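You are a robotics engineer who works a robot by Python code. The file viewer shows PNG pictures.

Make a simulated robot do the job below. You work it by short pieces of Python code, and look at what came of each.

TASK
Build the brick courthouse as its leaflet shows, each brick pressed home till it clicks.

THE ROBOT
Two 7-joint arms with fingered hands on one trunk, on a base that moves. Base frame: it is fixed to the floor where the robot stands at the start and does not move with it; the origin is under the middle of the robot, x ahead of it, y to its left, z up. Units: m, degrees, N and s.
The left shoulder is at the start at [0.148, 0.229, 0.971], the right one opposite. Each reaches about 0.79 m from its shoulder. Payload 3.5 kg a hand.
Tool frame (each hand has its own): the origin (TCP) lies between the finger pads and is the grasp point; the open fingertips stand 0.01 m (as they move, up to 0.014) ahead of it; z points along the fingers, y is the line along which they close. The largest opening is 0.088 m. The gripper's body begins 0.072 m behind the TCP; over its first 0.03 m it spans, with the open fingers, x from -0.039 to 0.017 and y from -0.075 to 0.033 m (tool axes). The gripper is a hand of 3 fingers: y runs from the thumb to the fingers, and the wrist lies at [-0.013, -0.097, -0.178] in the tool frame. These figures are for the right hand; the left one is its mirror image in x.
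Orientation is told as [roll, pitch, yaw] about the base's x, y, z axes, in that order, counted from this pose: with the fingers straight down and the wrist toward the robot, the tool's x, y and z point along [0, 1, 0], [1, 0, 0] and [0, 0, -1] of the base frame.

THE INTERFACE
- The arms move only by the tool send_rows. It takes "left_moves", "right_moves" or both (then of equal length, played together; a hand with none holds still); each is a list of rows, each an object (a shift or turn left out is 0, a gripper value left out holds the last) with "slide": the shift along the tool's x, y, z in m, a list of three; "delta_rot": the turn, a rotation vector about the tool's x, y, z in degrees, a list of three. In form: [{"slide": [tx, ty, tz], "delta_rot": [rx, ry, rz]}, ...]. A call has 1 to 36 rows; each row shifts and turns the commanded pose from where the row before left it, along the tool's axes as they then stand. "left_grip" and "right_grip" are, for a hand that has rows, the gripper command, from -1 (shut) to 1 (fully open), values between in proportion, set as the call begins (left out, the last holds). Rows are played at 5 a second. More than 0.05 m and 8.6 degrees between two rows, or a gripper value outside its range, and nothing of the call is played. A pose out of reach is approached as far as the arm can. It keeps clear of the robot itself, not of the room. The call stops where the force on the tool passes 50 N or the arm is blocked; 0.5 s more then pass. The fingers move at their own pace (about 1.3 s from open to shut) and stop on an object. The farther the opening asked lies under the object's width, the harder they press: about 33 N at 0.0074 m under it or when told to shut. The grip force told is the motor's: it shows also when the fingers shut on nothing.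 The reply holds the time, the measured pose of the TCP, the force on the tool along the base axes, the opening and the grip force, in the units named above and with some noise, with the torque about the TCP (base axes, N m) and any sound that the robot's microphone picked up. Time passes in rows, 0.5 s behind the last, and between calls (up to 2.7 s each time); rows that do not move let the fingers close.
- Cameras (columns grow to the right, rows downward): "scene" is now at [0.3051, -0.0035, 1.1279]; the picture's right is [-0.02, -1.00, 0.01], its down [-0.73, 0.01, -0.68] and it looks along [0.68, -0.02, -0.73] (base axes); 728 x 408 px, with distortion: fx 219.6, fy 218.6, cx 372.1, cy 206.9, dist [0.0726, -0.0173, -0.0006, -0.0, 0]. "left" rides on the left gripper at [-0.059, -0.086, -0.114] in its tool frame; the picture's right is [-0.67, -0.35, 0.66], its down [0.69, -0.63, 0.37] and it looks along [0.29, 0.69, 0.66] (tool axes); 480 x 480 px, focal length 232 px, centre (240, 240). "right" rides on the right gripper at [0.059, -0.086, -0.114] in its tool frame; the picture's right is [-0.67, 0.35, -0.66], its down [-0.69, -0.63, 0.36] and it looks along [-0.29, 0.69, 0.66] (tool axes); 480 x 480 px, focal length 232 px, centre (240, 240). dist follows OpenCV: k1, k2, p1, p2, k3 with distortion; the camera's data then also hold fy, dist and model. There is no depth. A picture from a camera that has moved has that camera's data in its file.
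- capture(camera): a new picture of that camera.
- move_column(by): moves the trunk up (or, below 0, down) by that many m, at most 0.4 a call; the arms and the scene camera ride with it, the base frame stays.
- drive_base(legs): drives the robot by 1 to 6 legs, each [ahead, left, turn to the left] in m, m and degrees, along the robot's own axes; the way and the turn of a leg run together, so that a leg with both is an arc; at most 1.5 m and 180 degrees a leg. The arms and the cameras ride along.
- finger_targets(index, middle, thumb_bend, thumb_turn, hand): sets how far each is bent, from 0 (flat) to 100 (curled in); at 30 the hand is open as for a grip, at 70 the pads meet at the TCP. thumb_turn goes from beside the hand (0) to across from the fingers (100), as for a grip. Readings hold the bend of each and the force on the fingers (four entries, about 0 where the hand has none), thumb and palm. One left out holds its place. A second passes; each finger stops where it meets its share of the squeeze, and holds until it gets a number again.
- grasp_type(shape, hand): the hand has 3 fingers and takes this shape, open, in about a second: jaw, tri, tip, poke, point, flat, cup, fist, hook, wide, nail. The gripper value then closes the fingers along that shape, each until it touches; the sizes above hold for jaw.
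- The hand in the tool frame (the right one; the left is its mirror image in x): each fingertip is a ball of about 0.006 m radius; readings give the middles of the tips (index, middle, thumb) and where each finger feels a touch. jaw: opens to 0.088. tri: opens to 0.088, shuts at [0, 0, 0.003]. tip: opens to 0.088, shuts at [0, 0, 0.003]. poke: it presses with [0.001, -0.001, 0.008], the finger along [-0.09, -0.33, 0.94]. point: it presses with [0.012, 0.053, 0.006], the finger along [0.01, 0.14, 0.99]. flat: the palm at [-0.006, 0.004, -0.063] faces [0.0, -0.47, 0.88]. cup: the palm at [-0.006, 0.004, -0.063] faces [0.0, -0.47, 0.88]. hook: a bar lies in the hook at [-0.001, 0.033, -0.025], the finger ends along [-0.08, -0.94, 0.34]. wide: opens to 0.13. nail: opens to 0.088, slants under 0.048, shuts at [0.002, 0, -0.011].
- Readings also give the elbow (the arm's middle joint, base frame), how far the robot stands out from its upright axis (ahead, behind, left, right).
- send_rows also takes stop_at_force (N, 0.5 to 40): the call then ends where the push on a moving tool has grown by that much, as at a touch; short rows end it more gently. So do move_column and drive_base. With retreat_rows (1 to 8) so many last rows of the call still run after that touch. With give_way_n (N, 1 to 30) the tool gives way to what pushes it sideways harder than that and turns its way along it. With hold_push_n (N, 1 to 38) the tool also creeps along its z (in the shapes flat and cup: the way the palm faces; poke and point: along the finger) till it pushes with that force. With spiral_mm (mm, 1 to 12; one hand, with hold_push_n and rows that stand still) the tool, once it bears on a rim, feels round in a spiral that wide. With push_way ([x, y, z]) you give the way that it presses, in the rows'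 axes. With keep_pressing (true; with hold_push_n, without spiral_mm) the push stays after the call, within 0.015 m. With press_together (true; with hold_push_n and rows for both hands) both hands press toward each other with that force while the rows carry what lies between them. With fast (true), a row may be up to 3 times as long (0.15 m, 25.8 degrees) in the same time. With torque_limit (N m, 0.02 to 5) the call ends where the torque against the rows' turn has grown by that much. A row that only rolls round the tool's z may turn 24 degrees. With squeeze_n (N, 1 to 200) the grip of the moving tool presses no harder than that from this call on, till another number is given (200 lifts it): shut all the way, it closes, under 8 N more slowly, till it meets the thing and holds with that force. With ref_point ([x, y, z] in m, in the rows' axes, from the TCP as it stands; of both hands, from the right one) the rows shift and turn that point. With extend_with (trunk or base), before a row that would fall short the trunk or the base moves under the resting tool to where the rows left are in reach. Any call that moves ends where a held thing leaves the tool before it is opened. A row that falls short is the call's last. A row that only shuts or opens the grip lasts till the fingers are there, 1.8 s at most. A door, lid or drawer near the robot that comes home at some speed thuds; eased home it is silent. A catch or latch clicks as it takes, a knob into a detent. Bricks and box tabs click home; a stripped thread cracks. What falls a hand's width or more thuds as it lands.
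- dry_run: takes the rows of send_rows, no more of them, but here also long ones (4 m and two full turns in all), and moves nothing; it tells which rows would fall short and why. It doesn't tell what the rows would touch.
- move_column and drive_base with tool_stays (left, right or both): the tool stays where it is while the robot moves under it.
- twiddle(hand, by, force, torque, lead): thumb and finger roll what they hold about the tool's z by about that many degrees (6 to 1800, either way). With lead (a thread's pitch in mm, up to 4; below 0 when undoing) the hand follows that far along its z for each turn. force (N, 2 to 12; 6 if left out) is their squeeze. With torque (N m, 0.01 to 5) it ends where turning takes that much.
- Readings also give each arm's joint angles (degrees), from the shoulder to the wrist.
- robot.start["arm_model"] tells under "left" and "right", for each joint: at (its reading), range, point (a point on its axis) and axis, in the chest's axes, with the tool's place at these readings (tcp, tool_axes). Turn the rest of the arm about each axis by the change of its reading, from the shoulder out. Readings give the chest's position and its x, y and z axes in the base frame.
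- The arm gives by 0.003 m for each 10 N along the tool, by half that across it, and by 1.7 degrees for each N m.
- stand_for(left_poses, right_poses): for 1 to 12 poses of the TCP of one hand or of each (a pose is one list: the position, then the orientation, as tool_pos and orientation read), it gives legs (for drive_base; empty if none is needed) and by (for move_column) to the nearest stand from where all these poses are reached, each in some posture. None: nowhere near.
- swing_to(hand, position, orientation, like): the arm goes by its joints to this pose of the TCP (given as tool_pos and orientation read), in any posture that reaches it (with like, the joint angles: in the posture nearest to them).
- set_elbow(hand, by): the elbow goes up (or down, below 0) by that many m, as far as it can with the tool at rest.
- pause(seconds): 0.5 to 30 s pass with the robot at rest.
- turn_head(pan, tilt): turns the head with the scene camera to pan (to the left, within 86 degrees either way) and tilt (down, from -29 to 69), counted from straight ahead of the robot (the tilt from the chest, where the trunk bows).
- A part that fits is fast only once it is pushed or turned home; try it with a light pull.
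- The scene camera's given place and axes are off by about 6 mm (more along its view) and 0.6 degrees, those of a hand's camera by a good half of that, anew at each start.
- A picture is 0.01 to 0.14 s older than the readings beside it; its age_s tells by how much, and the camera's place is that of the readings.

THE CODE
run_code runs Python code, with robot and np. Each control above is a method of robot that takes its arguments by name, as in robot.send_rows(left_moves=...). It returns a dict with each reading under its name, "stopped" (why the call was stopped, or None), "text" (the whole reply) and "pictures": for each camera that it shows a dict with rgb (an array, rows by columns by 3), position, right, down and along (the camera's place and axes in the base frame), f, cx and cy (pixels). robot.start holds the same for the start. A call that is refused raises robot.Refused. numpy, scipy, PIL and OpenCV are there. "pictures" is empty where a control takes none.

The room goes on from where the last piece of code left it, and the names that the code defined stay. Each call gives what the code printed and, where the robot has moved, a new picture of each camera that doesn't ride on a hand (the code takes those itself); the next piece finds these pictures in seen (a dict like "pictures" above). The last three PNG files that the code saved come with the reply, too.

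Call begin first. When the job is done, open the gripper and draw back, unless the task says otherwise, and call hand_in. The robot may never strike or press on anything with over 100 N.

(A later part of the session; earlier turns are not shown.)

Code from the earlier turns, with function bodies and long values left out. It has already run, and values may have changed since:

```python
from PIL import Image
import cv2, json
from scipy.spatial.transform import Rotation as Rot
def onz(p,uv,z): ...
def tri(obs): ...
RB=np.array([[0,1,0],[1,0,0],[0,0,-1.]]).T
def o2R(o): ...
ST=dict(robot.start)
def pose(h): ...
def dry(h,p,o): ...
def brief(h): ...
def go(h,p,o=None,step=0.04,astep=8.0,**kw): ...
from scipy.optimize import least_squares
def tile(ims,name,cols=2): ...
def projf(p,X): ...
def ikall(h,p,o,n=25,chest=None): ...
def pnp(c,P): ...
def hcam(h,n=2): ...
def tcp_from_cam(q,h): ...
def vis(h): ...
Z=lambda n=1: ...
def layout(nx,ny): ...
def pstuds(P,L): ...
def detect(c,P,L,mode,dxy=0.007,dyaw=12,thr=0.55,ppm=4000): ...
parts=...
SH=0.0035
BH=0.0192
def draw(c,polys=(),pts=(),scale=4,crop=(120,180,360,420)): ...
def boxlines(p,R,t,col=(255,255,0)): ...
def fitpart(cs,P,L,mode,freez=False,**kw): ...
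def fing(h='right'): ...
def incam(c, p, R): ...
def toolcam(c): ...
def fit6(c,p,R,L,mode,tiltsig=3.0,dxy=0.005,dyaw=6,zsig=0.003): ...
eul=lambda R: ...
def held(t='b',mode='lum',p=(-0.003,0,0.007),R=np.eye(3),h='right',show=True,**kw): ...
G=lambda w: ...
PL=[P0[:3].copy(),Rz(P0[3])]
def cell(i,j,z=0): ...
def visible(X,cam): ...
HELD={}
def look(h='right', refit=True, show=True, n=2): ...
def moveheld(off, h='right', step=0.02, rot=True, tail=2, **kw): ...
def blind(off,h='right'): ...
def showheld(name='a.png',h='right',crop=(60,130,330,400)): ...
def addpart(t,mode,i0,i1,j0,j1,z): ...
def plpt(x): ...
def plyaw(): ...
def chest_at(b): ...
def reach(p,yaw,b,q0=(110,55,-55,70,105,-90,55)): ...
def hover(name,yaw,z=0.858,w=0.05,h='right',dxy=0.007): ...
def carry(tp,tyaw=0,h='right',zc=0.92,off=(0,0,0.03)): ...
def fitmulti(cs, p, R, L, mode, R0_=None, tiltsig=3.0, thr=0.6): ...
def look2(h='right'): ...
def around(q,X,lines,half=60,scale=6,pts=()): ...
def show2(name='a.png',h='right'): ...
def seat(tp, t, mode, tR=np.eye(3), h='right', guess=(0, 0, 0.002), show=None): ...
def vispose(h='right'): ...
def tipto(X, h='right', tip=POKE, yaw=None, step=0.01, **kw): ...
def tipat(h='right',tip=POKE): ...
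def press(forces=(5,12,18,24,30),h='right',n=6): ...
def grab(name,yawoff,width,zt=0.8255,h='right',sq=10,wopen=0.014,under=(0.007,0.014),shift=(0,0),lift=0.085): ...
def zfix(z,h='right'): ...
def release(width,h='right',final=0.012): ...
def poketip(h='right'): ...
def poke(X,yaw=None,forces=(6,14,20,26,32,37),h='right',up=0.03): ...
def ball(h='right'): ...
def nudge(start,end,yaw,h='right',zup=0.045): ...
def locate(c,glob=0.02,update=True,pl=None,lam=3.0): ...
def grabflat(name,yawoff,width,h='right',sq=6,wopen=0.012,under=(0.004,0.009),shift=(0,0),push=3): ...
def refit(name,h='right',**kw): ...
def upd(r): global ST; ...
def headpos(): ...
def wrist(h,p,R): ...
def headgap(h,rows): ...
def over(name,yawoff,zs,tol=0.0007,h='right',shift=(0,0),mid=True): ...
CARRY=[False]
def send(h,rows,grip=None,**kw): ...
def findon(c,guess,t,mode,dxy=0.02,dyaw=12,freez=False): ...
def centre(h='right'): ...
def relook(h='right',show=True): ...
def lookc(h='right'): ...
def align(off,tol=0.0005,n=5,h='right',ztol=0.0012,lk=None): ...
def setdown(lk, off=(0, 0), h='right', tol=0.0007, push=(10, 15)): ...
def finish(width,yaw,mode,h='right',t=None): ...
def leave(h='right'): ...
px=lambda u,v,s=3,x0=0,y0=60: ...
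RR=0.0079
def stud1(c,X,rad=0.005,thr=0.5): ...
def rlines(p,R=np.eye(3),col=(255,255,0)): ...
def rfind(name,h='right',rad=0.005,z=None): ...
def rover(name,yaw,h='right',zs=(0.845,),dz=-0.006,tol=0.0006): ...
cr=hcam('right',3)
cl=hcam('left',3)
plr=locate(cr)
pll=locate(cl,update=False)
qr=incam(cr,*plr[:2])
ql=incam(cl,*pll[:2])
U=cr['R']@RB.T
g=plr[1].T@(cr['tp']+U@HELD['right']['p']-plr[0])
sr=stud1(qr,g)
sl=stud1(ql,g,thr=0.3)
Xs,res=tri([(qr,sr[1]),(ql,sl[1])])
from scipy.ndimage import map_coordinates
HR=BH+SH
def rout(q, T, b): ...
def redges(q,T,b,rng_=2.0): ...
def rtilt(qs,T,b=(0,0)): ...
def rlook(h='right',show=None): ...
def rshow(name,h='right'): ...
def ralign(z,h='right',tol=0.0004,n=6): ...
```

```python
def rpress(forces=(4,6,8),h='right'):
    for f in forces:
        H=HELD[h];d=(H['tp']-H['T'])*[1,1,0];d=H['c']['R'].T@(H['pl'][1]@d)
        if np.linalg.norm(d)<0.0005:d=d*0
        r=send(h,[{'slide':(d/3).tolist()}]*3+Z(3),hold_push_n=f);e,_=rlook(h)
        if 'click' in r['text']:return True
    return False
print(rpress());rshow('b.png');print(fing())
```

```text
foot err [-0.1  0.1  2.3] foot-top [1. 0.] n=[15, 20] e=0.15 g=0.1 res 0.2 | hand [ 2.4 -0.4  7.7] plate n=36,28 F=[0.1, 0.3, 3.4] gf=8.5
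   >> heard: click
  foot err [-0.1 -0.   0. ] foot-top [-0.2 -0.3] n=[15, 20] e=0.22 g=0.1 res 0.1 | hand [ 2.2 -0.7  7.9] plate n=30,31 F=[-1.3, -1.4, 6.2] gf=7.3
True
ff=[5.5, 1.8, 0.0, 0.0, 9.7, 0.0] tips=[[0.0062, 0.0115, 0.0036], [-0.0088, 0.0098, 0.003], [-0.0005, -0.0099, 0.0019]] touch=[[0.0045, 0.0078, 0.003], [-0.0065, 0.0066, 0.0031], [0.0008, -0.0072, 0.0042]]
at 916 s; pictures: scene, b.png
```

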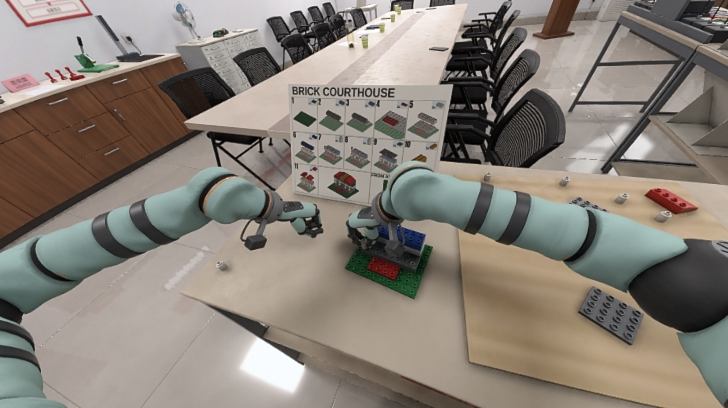

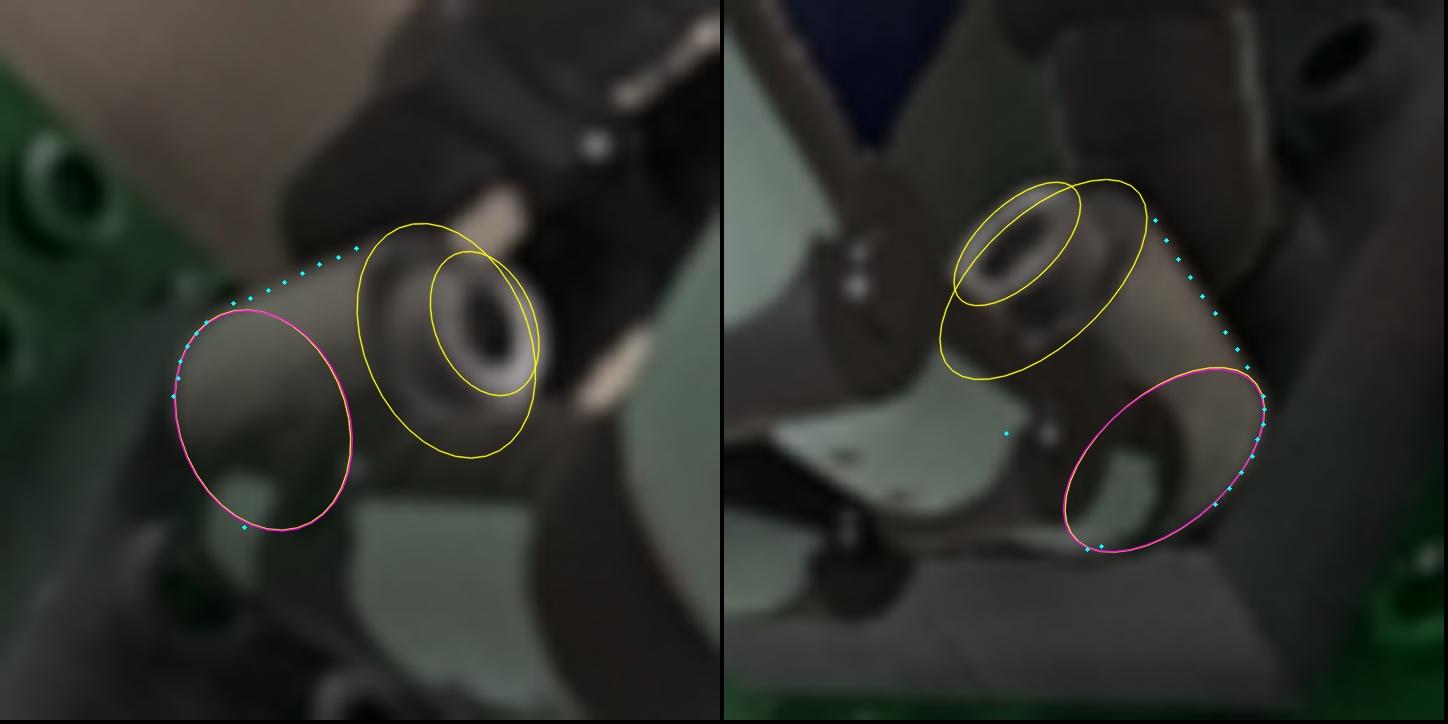

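```python
def rrelease(i,z,h='right'):
    CARRY[0]=False;send(h,Z(4),hold_push_n=1.5)
    for w in(0.0135,0.017,0.0215):send(h,Z(1),grip=G(w))
    send(h,Z(1));print(ST[h+'_opening'],ST[h+'_ft_force'],ST[h+'_finger forces'])
    send(h,[{'slide':[0,0,-0.005]}]*4+[{'slide':[0,0,-0.012]}]*2+Z(1))
    addpart('r','lum',i,i,3,3,z);c=hcam(h);pl=locate(c);s=stud1(incam(c,*pl[:2]),cell(i,3,z));print('stands at',((s[0]-cell(i,3,z))*1000).round(1),'plate',PL[0],plyaw())
def rpick(name,yaw,h='right',via=None):
    P=parts[name][2];p,R=pose(h)
    if p[2]<0.92:go(h,[p[0],p[1],0.94])
    if via is not None: go(h,via[0],[0,0,via[1]],step=0.04)
    t=dry(h,[P[0],P[1],0.90],[0,0,yaw])
    if 'every' not in t:print(t);return False
    go(h,[P[0],P[1],0.92],[0,0,yaw],grip=G(0.03));go(h,[P[0],P[1],0.865],[0,0,yaw],step=0.02);send(h,Z(2))
    X,c=rfind(name,h,0.009)
    r=rover(name,yaw,h)
    if r is None:return False
    p0=r[0]
    for w in (0.021,0.017,0.0135,0.009,0.004): send(h,Z(2),grip=G(w),squeeze_n=8)
    send(h,[{'slide':[0,0,-0.003]}]*4+Z(1));q=toolcam(hcam(h,3));s=stud1(q,p0);print('in hand',s,ST[h+'_opening'],ST[h+'_grip_force'],fing(h))
    if s is None or ST[h+'_opening']<0.007:return False
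    Image.fromarray(around(q,s[0]-[0,0,0.01],rlines(s[0]),40,8)).save('d.png')
    HELD[h]=dict(t='r',mode='lum',p=s[0].copy(),R=np.eye(3),name=name);CARRY[0]=True
    send(h,[{'slide':[0,0,-0.02]}]*5);return True
rrelease(1,2*BH)
ok=rpick('R2',40,via=([0.72,-0.06,0.94],65));print(ok)
```

```text
0.0209 [-0.2, 0.3, 0.1] [0.0, 0.0, 0.0, 0.1, 0.0, 0.0]
stands at [ 0.  -0.1  0. ] plate [0.5879 0.0351 0.8104] 3.4
right hand would fall short: row 6 (row 6: the arm is stretched; short by 0.03 m and 3.0 degrees; the last pose is in reach with the trunk moved by -0.1 m; with extend_with the robot looks for a place from which the rows are in reach)
right fingertips at the last pose, as now bent (base frame): [[0.955, -0.081, 0.896], [0.964, -0.093, 0.896], [0.933, -0.107, 0.897]]
False
at 924 s; pictures: scene
```

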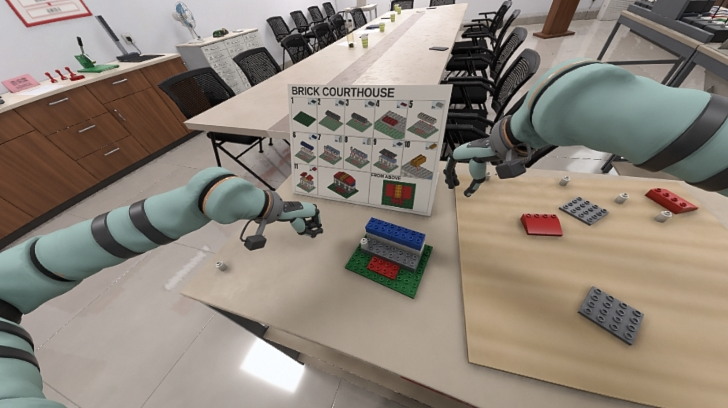

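```python
for nm in('R2','R3','R4','R5','R6','R7'):
    P=parts[nm][2];o=[]
    for y in(-20,0,15,30,50):
        t=dry('right',[P[0],P[1],0.824],[0,0,y]);t2=dry('right',[P[0],P[1],0.91],[0,0,y]);o.append(('ok' if 'every' in t else t.split('short by')[1][:8])+'/'+('ok' if 'every' in t2 else t2.split('short by')[1][:8]))
    print(nm,o)
print(ST['chest position'],ST.get('trunk'),[k for k in ST if 'trunk' in k])
```

```text
R2 [' 0.014 m/ 0.013 m', ' 0.025 m/ 0.022 m', ' 0.022 m/ 0.02 m ', ' 0.027 m/ 0.023 m', ' 0.009 m/ 0.004 m']
R3 ['ok/ok', 'ok/ok', 'ok/ok', 'ok/ok', 'ok/ok']
R4 ['ok/ok', 'ok/ok', 'ok/ok', 'ok/ok', ' 0.028 m/ 0.026 m']
R5 [' 0.016 m/ 0.015 m', ' 0.007 m/ 0.004 m', ' 0.01 m / 0.009 m', ' 0.027 m/ 0.025 m', ' 0.021 m/ 0.02 m ']
R6 ['ok/ok', 'ok/ok', 'ok/ok', 'ok/ok', 'ok/ok']
R7 ['ok/ok', 'ok/ok', 'ok/ok', 'ok/ok', 'ok/ok']
[0.2002, -0.1792, 1.0466] None ['trunk travel left (down, up)']
at 924 s; pictures: scene
```

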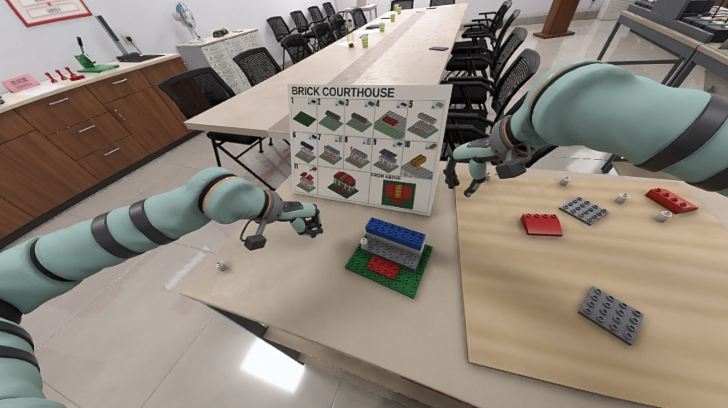

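```python
def rbring(i,z,h='right',ly=0.12,yaw=90):
    H=HELD[h];H['tp']=cell(i,3,z);X=plpt(H['tp']);R=o2R([0,0,plyaw()+yaw])
    L=np.array([X[0]-0.035,max(X[1]+ly,PL[0][1]+0.125),0.84+z-2*BH])
    go('left',L,[0,0,-20-min(max(L[1]-X[1]-ly,0)*250,18)],step=0.02,astep=5)
    p=X-(R@RB.T)@H['p']
    go(h,[0.70,-0.10,0.945],[0,0,60],step=0.04);go(h,[p[0],p[1],0.945],R,step=0.03);go(h,[p[0],p[1],p[2]+0.03],R,step=0.015);send(h,Z(1))
    e,_=rlook(h,show='b.png');return e
ok=rpick('R3',15);print(ok)
if ok: rbring(3,2*BH)
```

```text
R3 (array([ 0.9327, -0.4263,  0.8305]), array([205.8716, 291.5495]), np.float64(0.9772503969820823)) [ 0.932  -0.4268  0.8644]
R3 (array([ 0.9327, -0.4263,  0.8305]), array([205.8701, 291.5393]), np.float64(0.9797715405054664)) [ 0.932  -0.4268  0.8644]
R3 (array([ 0.9321, -0.4255,  0.8305]), array([223.1503, 289.2698]), np.float64(0.9836025944109685)) [ 0.9315 -0.4231  0.8453]
R3 (array([ 0.9327, -0.426 ,  0.8305]), array([242.666 , 279.6036]), np.float64(0.9695326888523605)) [ 0.9318 -0.4249  0.8236]
R3 (array([ 0.9322, -0.4248,  0.8305]), array([241.953 , 279.0209]), np.float64(0.9591849731922999)) [ 0.9305 -0.424   0.8247]
R3 (array([ 0.9319, -0.4252,  0.8305]), array([240.8889, 280.7789]), np.float64(0.9701497294754142)) [ 0.9322 -0.4242  0.8244]
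R3 (array([ 0.9332, -0.4259,  0.8305]), array([242.4283, 280.7329]), np.float64(0.9746848502956228)) [ 0.9323 -0.4242  0.8244]
round in hand frame [ 0.4 -1.9  6.1]
in hand (array([ 0.0019, -0.0032,  0.0061]), array([244.4926, 280.2682]), np.float64(0.8298178449936071)) 0.009 7.3 ff=[3.4, 3.3, 0.1, 0.1, 6.7, 0.1] tips=[[0.0048, 0.0099, 0.0027], [-0.0105, 0.0099, 0.0041], [-0.0002, -0.0106, 0.0018]] touch=[[0.0027, 0.0067, 0.0033], [-0.0071, 0.0067, 0.0035], [-0.0006, -0.0068, 0.0029]]
True
  foot err [ 0.8 -1.1 29. ] foot-top [-1.  -1.1] n=[18, 10] e=0.28 g=-0.3 ONE VIEW | hand [ 2.2 -3.6  6.1] plate n=43,44 F=[1.1, -0.5, -0.1] gf=7.8
at 951 s; pictures: scene, d.png, b.png
```

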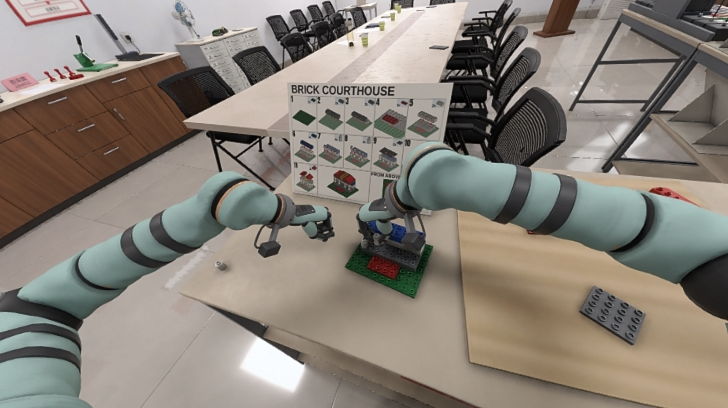

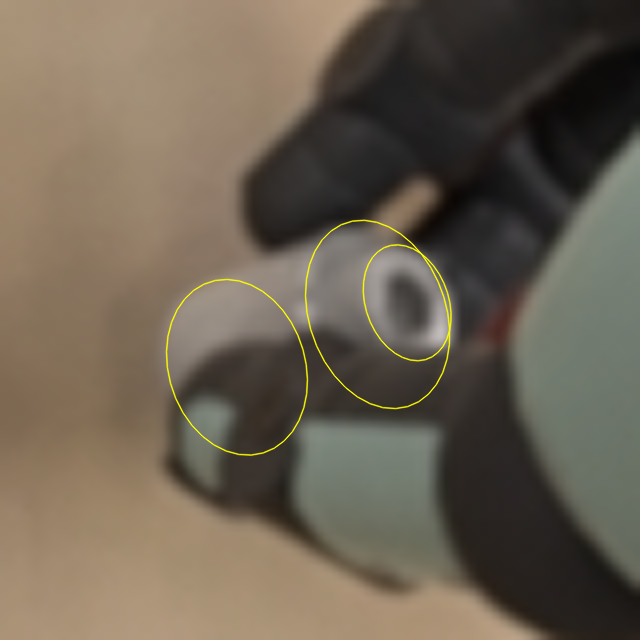

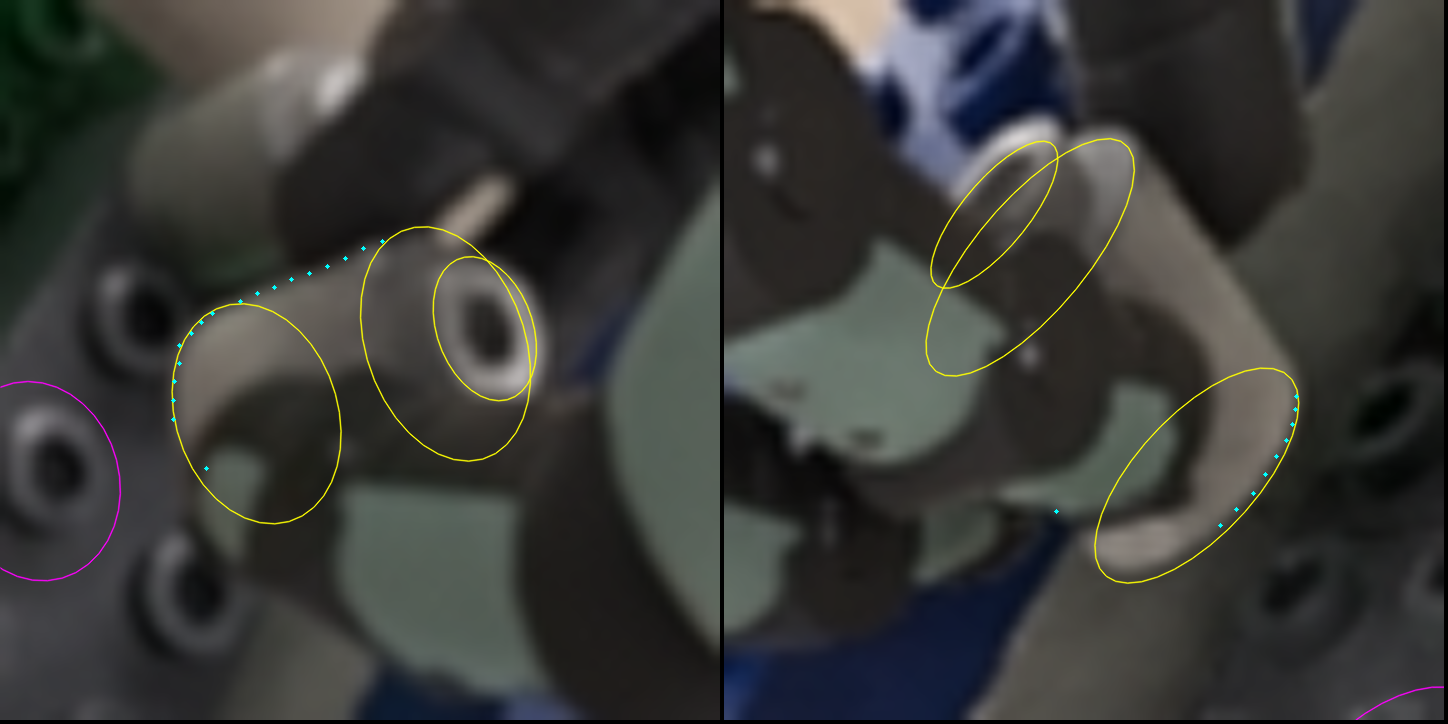

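```python
def rtilt2(qs,T,b,sl=None,sig=0.002):
    v=T-qs[0]['position'];v/=np.linalg.norm(v);x=np.r_[b,0,0.]
    for it in range(3):
        E=[redges(q,T+v*x[3],x[:2],(3.0,1.75,1.25)[it]) for q in qs]
        def f(x):
            r=[];Tx=T+v*x[3]
            for q,e in zip(qs,E):
                uv,n=rout(q,Tx,x[:2]);r+=[(uv[k]-p)@n[k]+x[2] for k,p in e]
            if sl is not None:r+=list((projf(qs[1],Tx)-sl)*1.5)
            return np.r_[r,x[:2]/0.001*0.15,(x[2]-0.15)*6,x[3]/sig*0.15]
        s=least_squares(f,x,loss='soft_l1',f_scale=0.25,x_scale=[1e-3,1e-3,1,1e-3]);x=s.x
    return T+v*x[3],x[:2],E,x[2],float(np.sqrt(np.mean(s.fun[:-4]**2))) if len(s.fun)>4 else 9
def rlook(h='right',show=None):
    o='left' if h=='right' else 'right';H=HELD[h];c=hcam(h,3);cl=hcam(o,3);pl=locate(c);pll=locate(cl,update=False)
    qr=incam(c,*pl[:2]);U=c['R']@RB.T;g=pl[1].T@(c['tp']+U@H.get('ps',H['p'])-pl[0]);sr=stud1(qr,g,0.003);qs=[qr];msg='no left stud';T=sr[0];su=None
    if pll is not None:
        ql=incam(cl,*pll[:2]);sl=stud1(ql,sr[0],0.003,0.78);qs.append(ql)
        if sl:
            T2,res=tri([(qr,sr[1]),(ql,sl[1])]);msg=f'res {np.abs(res).max():.1f}'
            if np.abs(res).max()<0.5:su=sl[1];T=onz(qr,sr[1],T2[2])
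            else:msg+=' REJECTED'
    T,b,E,gr,e=rtilt2(qs,T,np.array(H.get('b',(0,0))),su);H['b']=b;H['ps']=U.T@(pl[0]+pl[1]@T-c['tp']);H['T']=T
    pp=T+np.r_[b,0];ax=np.array([-b[0],-b[1],HR]);Rp=Rot.align_vectors([ax/np.linalg.norm(ax)],[[0,0,1]])[0].as_matrix()
    H.update(c=c,pl=pl,pp=pp,Rp=Rp,pb=pl[0]+pl[1]@pp,Rb=pl[1]@Rp,qs=qs,E=E,tR=np.eye(3));H['p']=U.T@(H['pb']-c['tp'])
    print(f"  foot err {((pp-H['tp'])*1000).round(1)} foot-top {(b*1000).round(1)} n={[len(x) for x in E]} e={e:.2f} g={gr:.1f} {msg} | hand {(H['ps']*1000).round(1)} plate n={pl[2]},{pll and pll[2]} F={ST[h+'_ft_force']} gf={ST[h+'_grip_force']}")
    if show: rshow(show,h)
    return pp-H['tp'],np.zeros(3)
rlook();rlook(show='b.png')
send('right',[{'delta_rot':[0,0,5]}]*2+Z(2));print(ST['right_orientation']);rlook(show='c.png')
```

```text
foot err [ 1.  -1.6 29.6] foot-top [-0.4 -1. ] n=[17, 27] e=0.14 g=0.1 no left stud | hand [ 1.6 -3.1  6.9] plate n=45,43 F=[1.1, -0.5, -0.1] gf=7.8
  foot err [ 1.  -1.6 29.6] foot-top [-0.4 -1. ] n=[17, 27] e=0.14 g=0.1 no left stud | hand [ 1.6 -3.1  6.8] plate n=44,44 F=[1.1, -0.5, -0.1] gf=7.8
[0.0, 0.1, 83.8]
  foot err [ 1.4 -2.9 30.2] foot-top [-0.6 -0.9] n=[17, 26] e=0.21 g=0.1 res 0.1 | hand [ 1.6 -3.2  6.8] plate n=49,43 F=[0.3, -0.1, 0.0] gf=7.8
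at 952 s; pictures: scene, b.png, c.png
```

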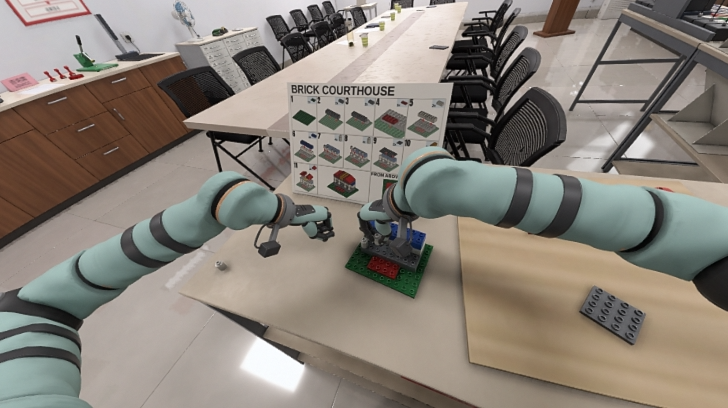

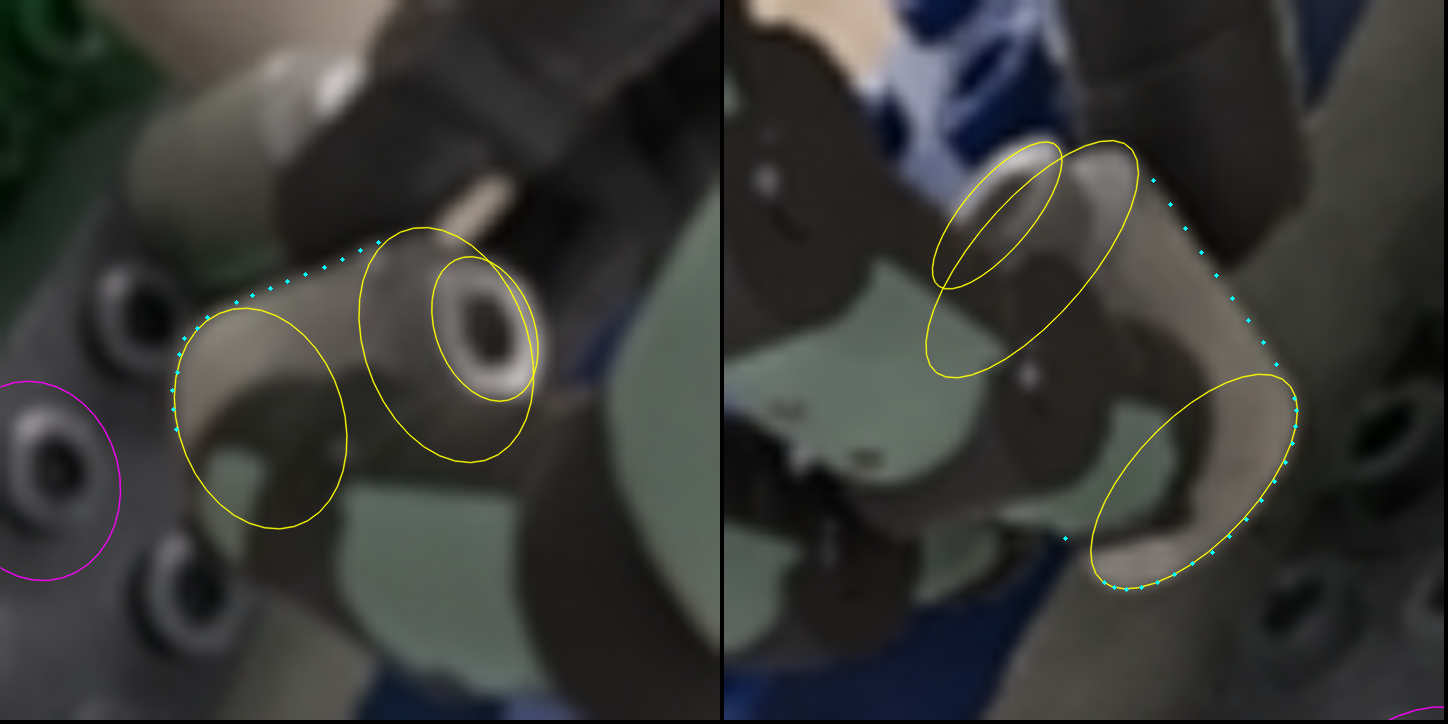

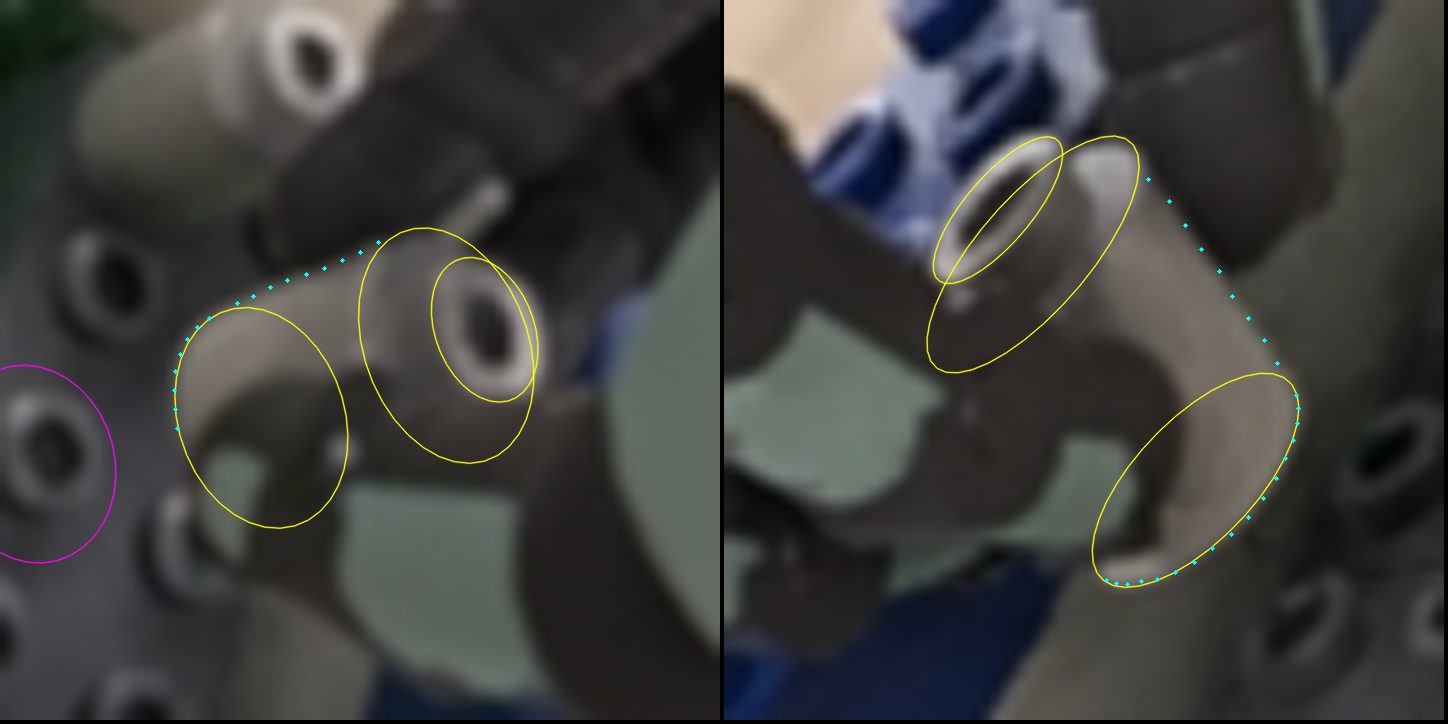

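```python
def rset(i,z,h='right'):
    H=HELD[h];rot=0.0006<np.linalg.norm(H['b'])<0.0035
    r=moveheld([0,0,0.012],h,step=0.005,rot=rot,stop_at_force=3)
    if r['stopped']:print('touched early');rlook(h,'b.png');return False
    if not ralign(0.0062,h):print('not aligned');rshow('b.png',h);return False
    for k in range(2):
        send(h,Z(6),hold_push_n=2.5);e,_=rlook(h)
        if np.abs(e[:2]).max()<0.0007:break
        send(h,[{'slide':[0,0,-0.0015]}]*2+Z(1));ralign(0.0062,h)
    else: rshow('b.png',h);return False
    ok=rpress((4,6,7.5),h);rshow('b.png',h)
    if ok and abs(H['pp'][2]-z)<0.0007: rrelease(i,z,h)
    return ok
print(rset(3,2*BH))
```

```text
foot err [ 1.3  0.9 12.4] foot-top [ 0.1 -0.3] n=[18, 20] e=0.30 g=0.1 res 0.2 | hand [ 1.6 -3.1  6.8] plate n=43,42 F=[-0.3, 0.5, -0.4] gf=8.0
  foot err [0.  0.6 6.3] foot-top [ 0.3 -0.2] n=[17, 19] e=0.28 g=0.1 res 0.3 | hand [ 1.6 -3.   6.8] plate n=41,38 F=[-0.5, 0.6, -0.5] gf=7.5
  foot err [-0.2  0.2  6.3] foot-top [ 0.2 -0.2] n=[17, 20] e=0.24 g=0.0 res 0.3 | hand [ 1.6 -3.1  6.8] plate n=40,37 F=[0.7, -0.3, 0.7] gf=8.3
  foot err [-0.  -0.1  2.8] foot-top [-0.3 -0.6] n=[18, 19] e=0.22 g=0.1 res 0.1 | hand [ 1.7 -3.4  6.9] plate n=40,35 F=[-0.2, -0.2, 2.5] gf=8.2
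  foot err [0.  0.1 2.2] foot-top [ 0.7 -0.3] n=[16, 20] e=0.29 g=0.1 res 0.3 | hand [ 1.7 -3.   7.3] plate n=42,35 F=[0.3, 0.8, 5.2] gf=7.7
   >> heard: click
  foot err [-0.1 -0.1 -0.3] foot-top [-0.1 -0.1] n=[17, 18] e=0.22 g=-0.1 res 0.2 | hand [ 1.5 -3.1  7.5] plate n=39,35 F=[-1.2, 0.4, 4.2] gf=7.7
0.0226 [0.6, -0.3, 0.7] [0.3, 0.7, 0.1, 0.0, 0.0, 0.0]
stands at [ 0.  -0.2  0. ] plate [0.5868 0.0374 0.8113] 3.52
True
at 965 s; pictures: scene, b.png
```

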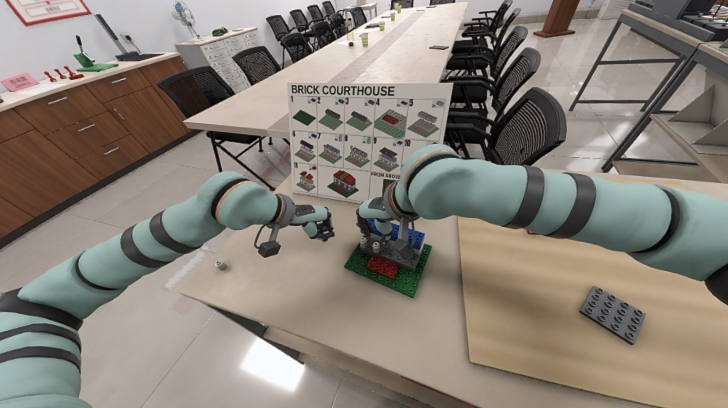

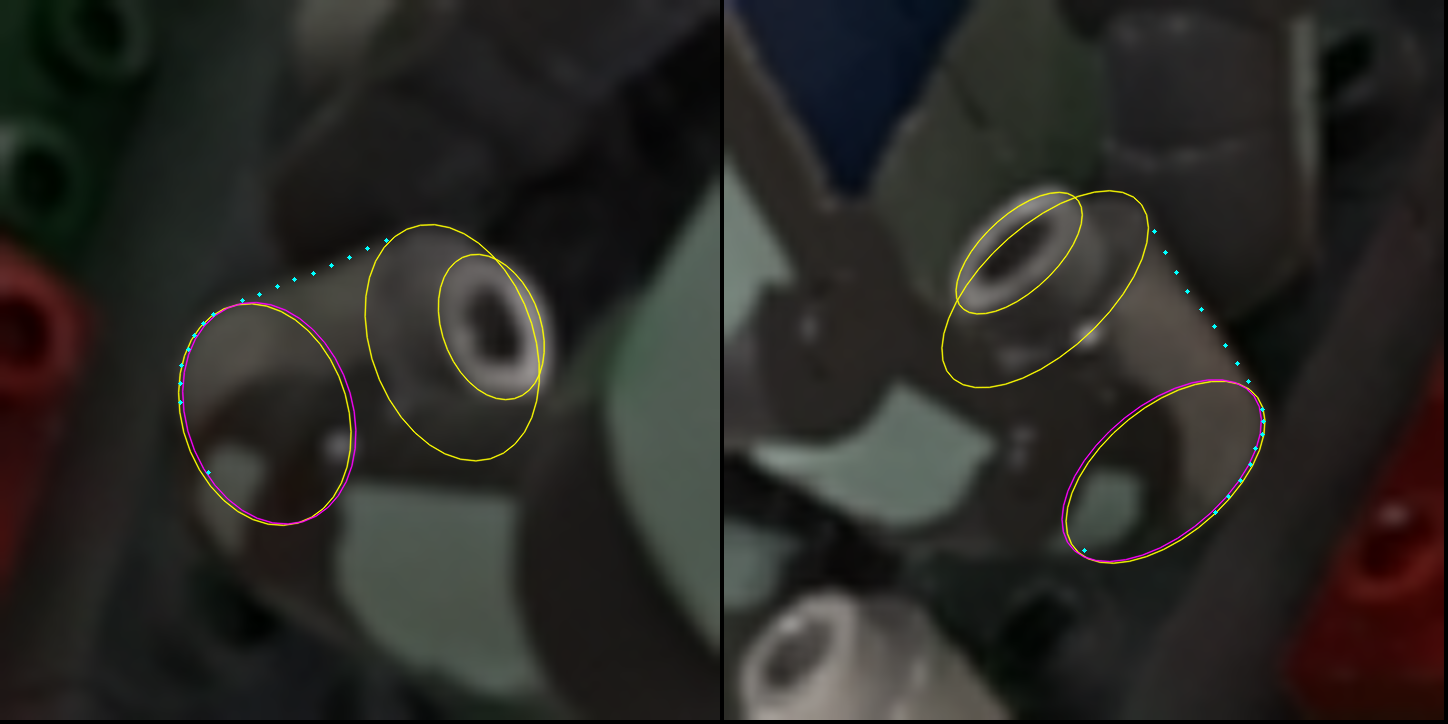

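```python
ok=rpick('R4',15,via=([0.72,-0.12,0.94],55));print(ok)
if ok: rbring(6,2*BH,yaw=80)
```

```text
R4 (array([ 0.9656, -0.3662,  0.8305]), array([205.6276, 295.0709]), np.float64(0.9709774358602691)) [ 0.9656 -0.3645  0.8662]
R4 (array([ 0.9656, -0.3662,  0.8305]), array([205.6332, 295.0654]), np.float64(0.9751633849363659)) [ 0.9656 -0.3645  0.8662]
R4 (array([ 0.9655, -0.3659,  0.8305]), array([221.8992, 288.7209]), np.float64(0.9629832952443462)) [ 0.9657 -0.3644  0.8451]
R4 (array([ 0.966 , -0.3651,  0.8305]), array([240.122 , 280.0482]), np.float64(0.9769697804387567)) [ 0.9647 -0.3642  0.8263]
R4 (array([ 0.9647, -0.3661,  0.8305]), array([242.129 , 280.6897]), np.float64(0.9700221013968371)) [ 0.9647 -0.3648  0.8237]
R4 (array([ 0.9648, -0.3651,  0.8305]), array([241.4681, 281.0676]), np.float64(0.9685847688047853)) [ 0.9644 -0.3636  0.8248]
round in hand frame [ 0.  -1.6  5.7]
in hand (array([ 0.0019, -0.005 ,  0.0057]), array([245.9478, 282.2458]), np.float64(0.6806376934231883)) 0.0131 5.6 ff=[1.7, 2.0, 0.0, 0.0, 3.2, 0.1] tips=[[0.0054, 0.0091, 0.0021], [-0.0101, 0.0128, 0.0035], [-0.0003, -0.0095, 0.0005]] touch=[[0.001, 0.0057, 0.0032], [-0.008, 0.0091, 0.003], [-0.0021, -0.0066, 0.0015]]
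True
  foot err [-0.  -0.8 29.4] foot-top [-0.3 -0.8] n=[17, 21] e=0.36 g=0.1 no left stud | hand [ 1.3 -5.8  5.1] plate n=40,46 F=[0.8, -0.2, 0.2] gf=5.5
at 993 s; pictures: scene, d.png, b.png
```

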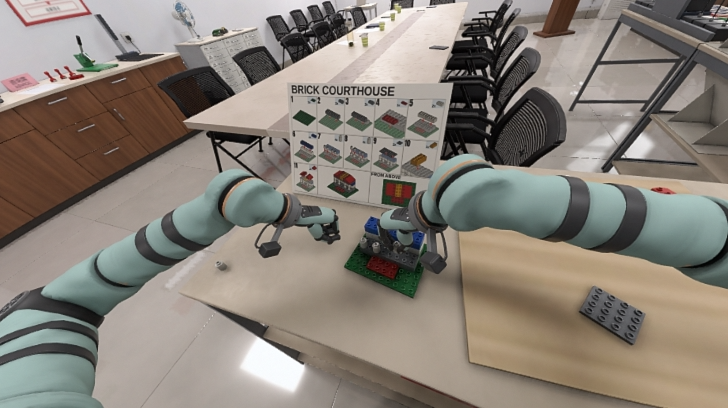

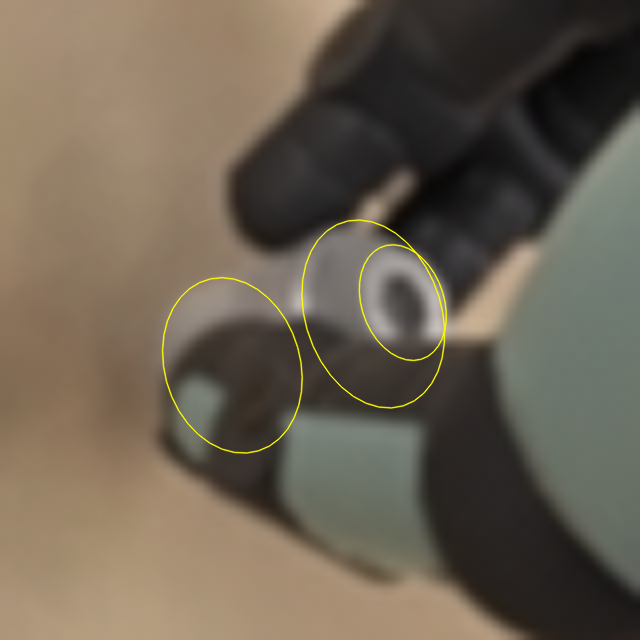

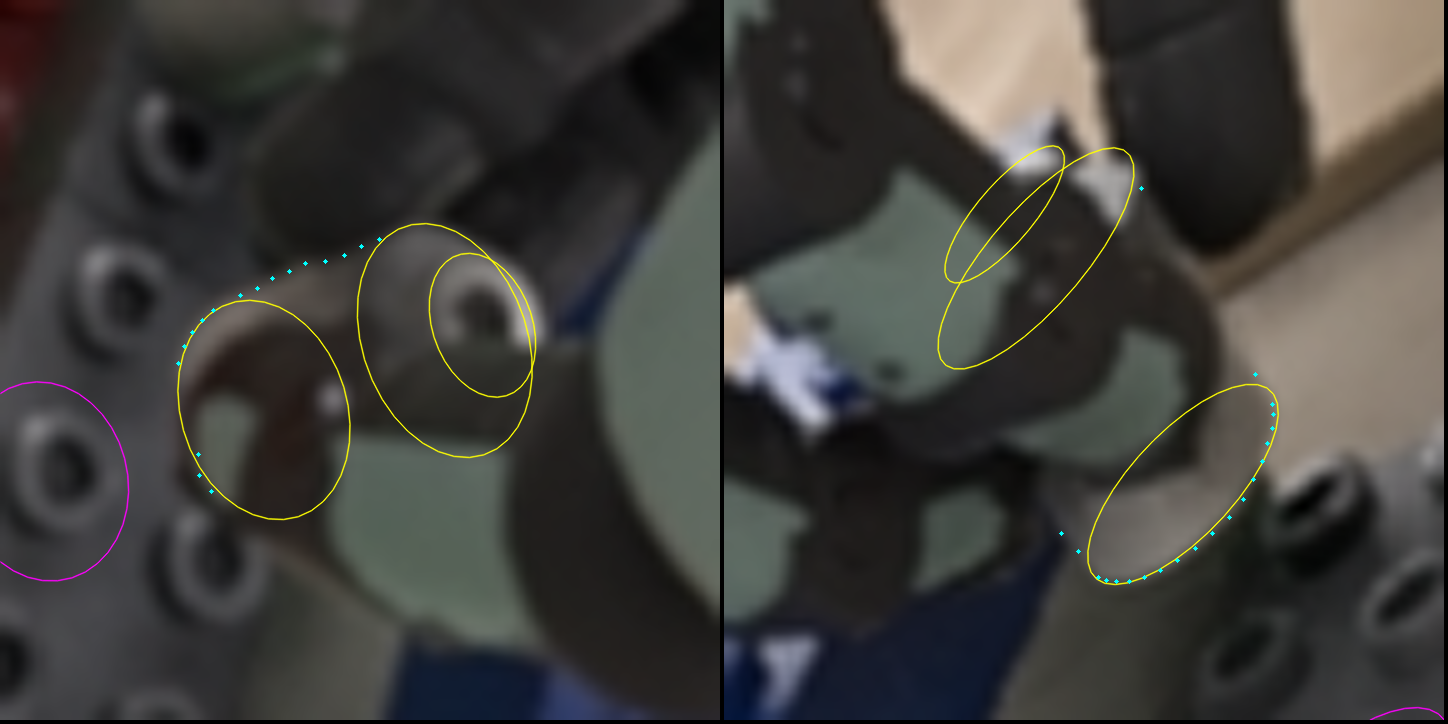

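```python
print(fing(),brief('right'))
q=toolcam(hcam('right',3));print(stud1(q,HELD['right']['ps']))
send('right',Z(2));print(fing());q=toolcam(hcam('right',3));print(stud1(q,HELD['right']['ps']))
```

```text
ff=[1.0, 3.4, 0.1, 0.1, 3.7, 0.1] tips=[[0.005, 0.0081, 0.0032], [-0.0092, 0.012, 0.0029], [0.0013, -0.0099, 0.002]] touch=[[0.0011, 0.0056, 0.003], [-0.0078, 0.0082, 0.0036], [-0.0019, -0.0064, 0.0023]] right p=[0.5737 0.0114 0.8723] o=[0.1, 0.1, 83.4] F=[0.8, -0.2, 0.2] M=[-0.03, 0.02, -0.02] open=0.0103 gf=5.5 j=[96.8, 33.2, -67.0, 104.7, 92.7, -71.4, 42.8] stop=None
(array([ 0.0013, -0.0058,  0.0051]), array([245.819 , 283.9168]), np.float64(0.5385481321321596))
ff=[1.0, 3.4, 0.0, 0.1, 3.8, 0.0] tips=[[0.005, 0.0081, 0.0032], [-0.0092, 0.012, 0.0029], [0.0013, -0.0099, 0.002]] touch=[[0.0001, 0.0056, 0.003], [-0.0085, 0.0087, 0.0025], [-0.0017, -0.0061, 0.0019]]
(array([ 0.0012, -0.0057,  0.0051]), array([245.6916, 283.9357]), np.float64(0.5124269837982152))
at 993 s; pictures: scene
```

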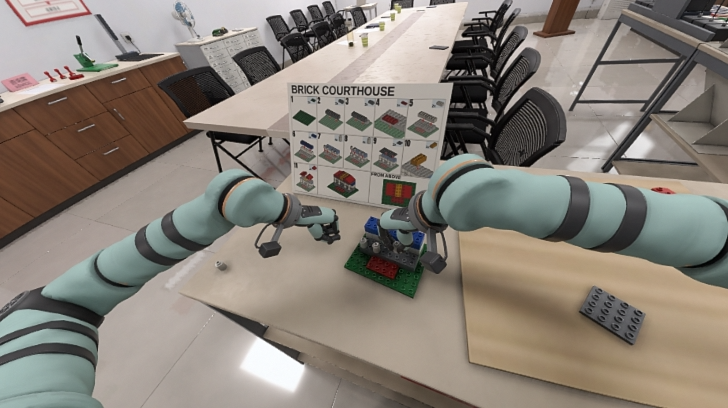

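```python
send('right',[{'delta_rot':[0,0,5]}]*2+Z(1))
print(dry('left',[0.505,0.115,0.845],[0,0,-30]))
go('left',[0.505,0.115,0.845],[0,0,-30],step=0.015,astep=4);send('left',Z(1));print(brief('left'))
moveheld_=None
rlook();rlook(show='b.png')
```

```text
every row is in reach
left fingertips at the last pose, as now bent (base frame): [[0.498, 0.111, 0.895], [0.503, 0.123, 0.896], [0.509, 0.092, 0.863]]
left p=[0.5015 0.1112 0.8466] o=[-0.2, 0.0, -30.0] F=[0.7, 1.0, -0.4] M=[0.02, -0.02, 0.01] open=0.0808 gf=0.1 j=[26.7, 67.3, -1.7, 140.5, -136.0, 92.1, 168.1] stop=None
Traceback (most recent call last):
  File "code135", line 6, in <module>
    rlook();rlook(show='b.png')
    ~~~~~^^
  File "code131", line 16, in rlook
    qr=incam(c,*pl[:2]);U=c['R']@RB.T;g=pl[1].T@(c['tp']+U@H.get('ps',H['p'])-pl[0]);sr=stud1(qr,g,0.003);qs=[qr];msg='no left stud';T=sr[0];su=None
                                                                                                                                       ~~^^^
TypeError: 'NoneType' object is not subscriptable
at 997 s; pictures: scene
```

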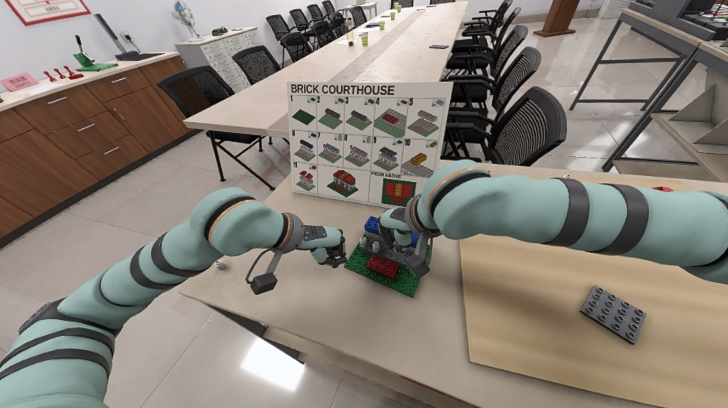

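```python
H=HELD['right'];c=hcam('right',3);cl=hcam('left',3);pl=locate(c);pll=locate(cl,update=False);qr=incam(c,*pl[:2]);ql=incam(cl,*pll[:2])
U=c['R']@RB.T;g=pl[1].T@(c['tp']+U@H['ps']-pl[0]);print(stud1(qr,g,0.003,0.2),stud1(ql,g,0.003,0.2),fing())
tile([around(q,g-[0,0,0.012],rlines(g),40,10) for q in(qr,ql)],'b.png')
```

```text
(array([-0.0063, -0.0247,  0.068 ]), array([246.1868, 283.9692]), np.float64(0.48392925748927157)) (array([-0.0064, -0.0246,  0.068 ]), array([213.9165, 130.905 ]), np.float64(0.8857866653724813)) ff=[1.0, 3.5, 0.1, 0.1, 3.8, 0.1] tips=[[0.005, 0.0081, 0.0032], [-0.0092, 0.012, 0.0029], [0.0013, -0.0099, 0.002]] touch=[[0.0008, 0.0051, 0.0027], [-0.0078, 0.0085, 0.0023], [-0.0022, -0.0059, 0.0022]]
at 997 s; pictures: b.png
```

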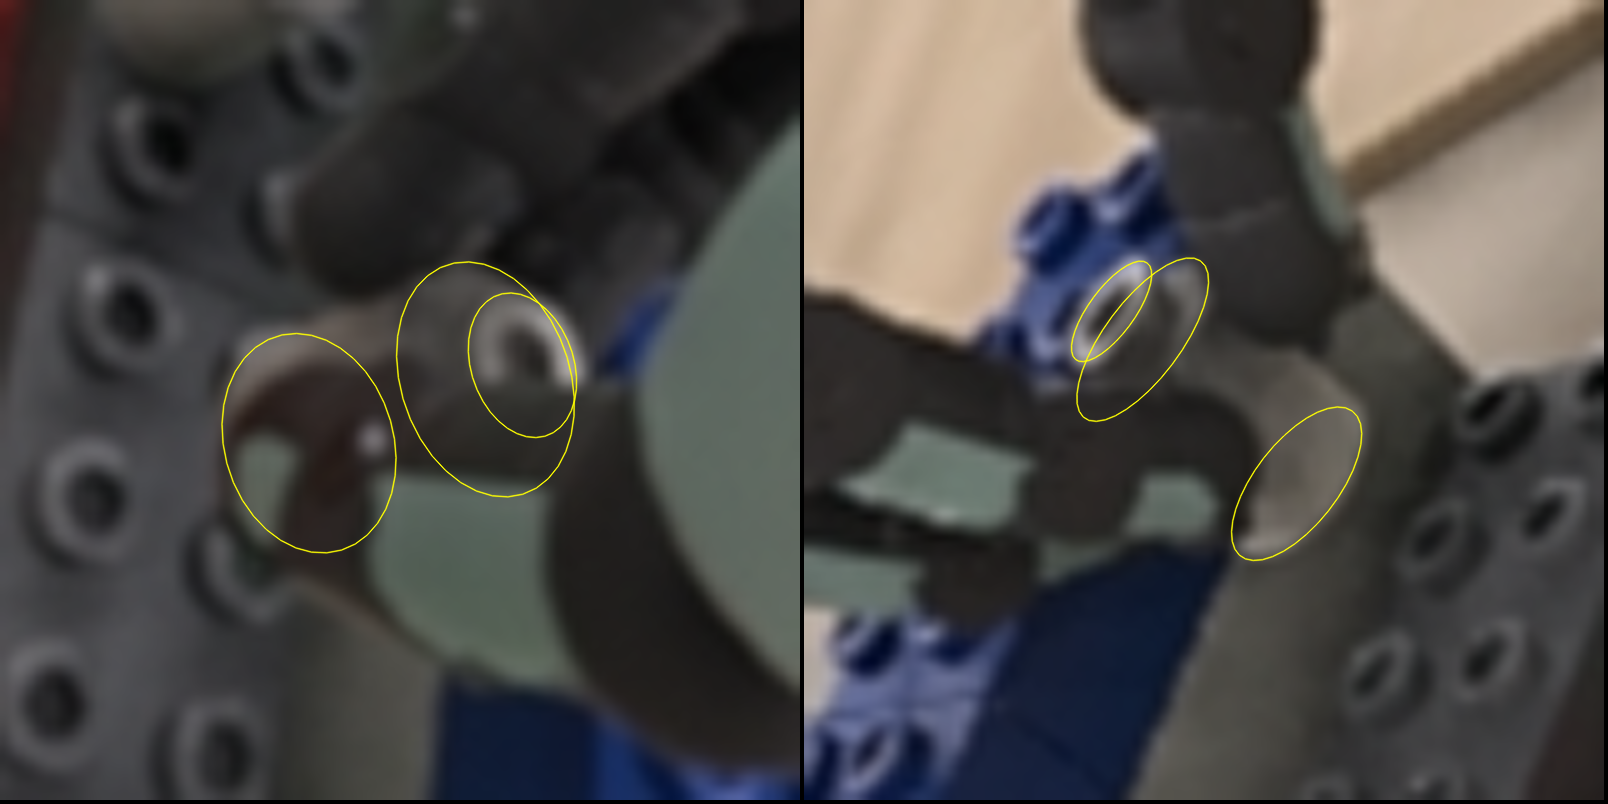

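```python
stud1.__defaults__=(0.005,0.33)
rlook()
print(rset(6,2*BH))
```

```text
foot err [ 0.9 -1.4 29.5] foot-top [-0.8 -0.8] n=[13, 21] e=0.24 g=0.1 res 0.0 | hand [ 1.5 -6.1  5. ] plate n=36,31 F=[0.4, 0.0, 0.3] gf=5.6
  foot err [ 0.8 -0.2 12. ] foot-top [0.3 0. ] n=[14, 17] e=0.25 g=0.1 res 0.1 | hand [ 1.6 -6.   5.1] plate n=37,29 F=[-0.8, 1.1, -0.4] gf=5.6
  foot err [ 0.  -0.1  6.6] foot-top [ 0.2 -0. ] n=[14, 18] e=0.32 g=0.1 res 0.1 | hand [ 1.4 -6.   5.3] plate n=38,24 F=[-0.5, -0.4, -0.6] gf=5.5
  foot err [-0.2 -0.1  2.8] foot-top [ 0.3 -0.4] n=[12, 19] e=0.25 g=0.2 no left stud | hand [ 1.5 -5.8  5.8] plate n=37,26 F=[-0.7, 0.2, 2.7] gf=6.8
  foot err [ 3.9 -3.4 -0.5] foot-top [ 0.6 -4.8] n=[10, 19] e=0.35 g=0.1 no left stud | hand [ 4.1 -8.7  3.1] plate n=37,25 F=[-1.6, 0.1, 3.8] gf=7.8
  foot err [ 2.6 -3.  -1.9] foot-top [ 1.5 -3.6] n=[8, 19] e=0.43 g=0.1 no left stud | hand [ 3.4 -7.8  4.1] plate n=37,23 F=[1.5, 1.0, 5.3] gf=7.9
  foot err [ 4.5 -4.2 -4.7] foot-top [ 0.7 -6.9] n=[5, 20] e=0.43 g=0.1 no left stud | hand [ 5.7 -9.9  2.3] plate n=37,27 F=[2.3, 1.9, 6.8] gf=7.7
False
at 1005 s; pictures: scene, b.png
```

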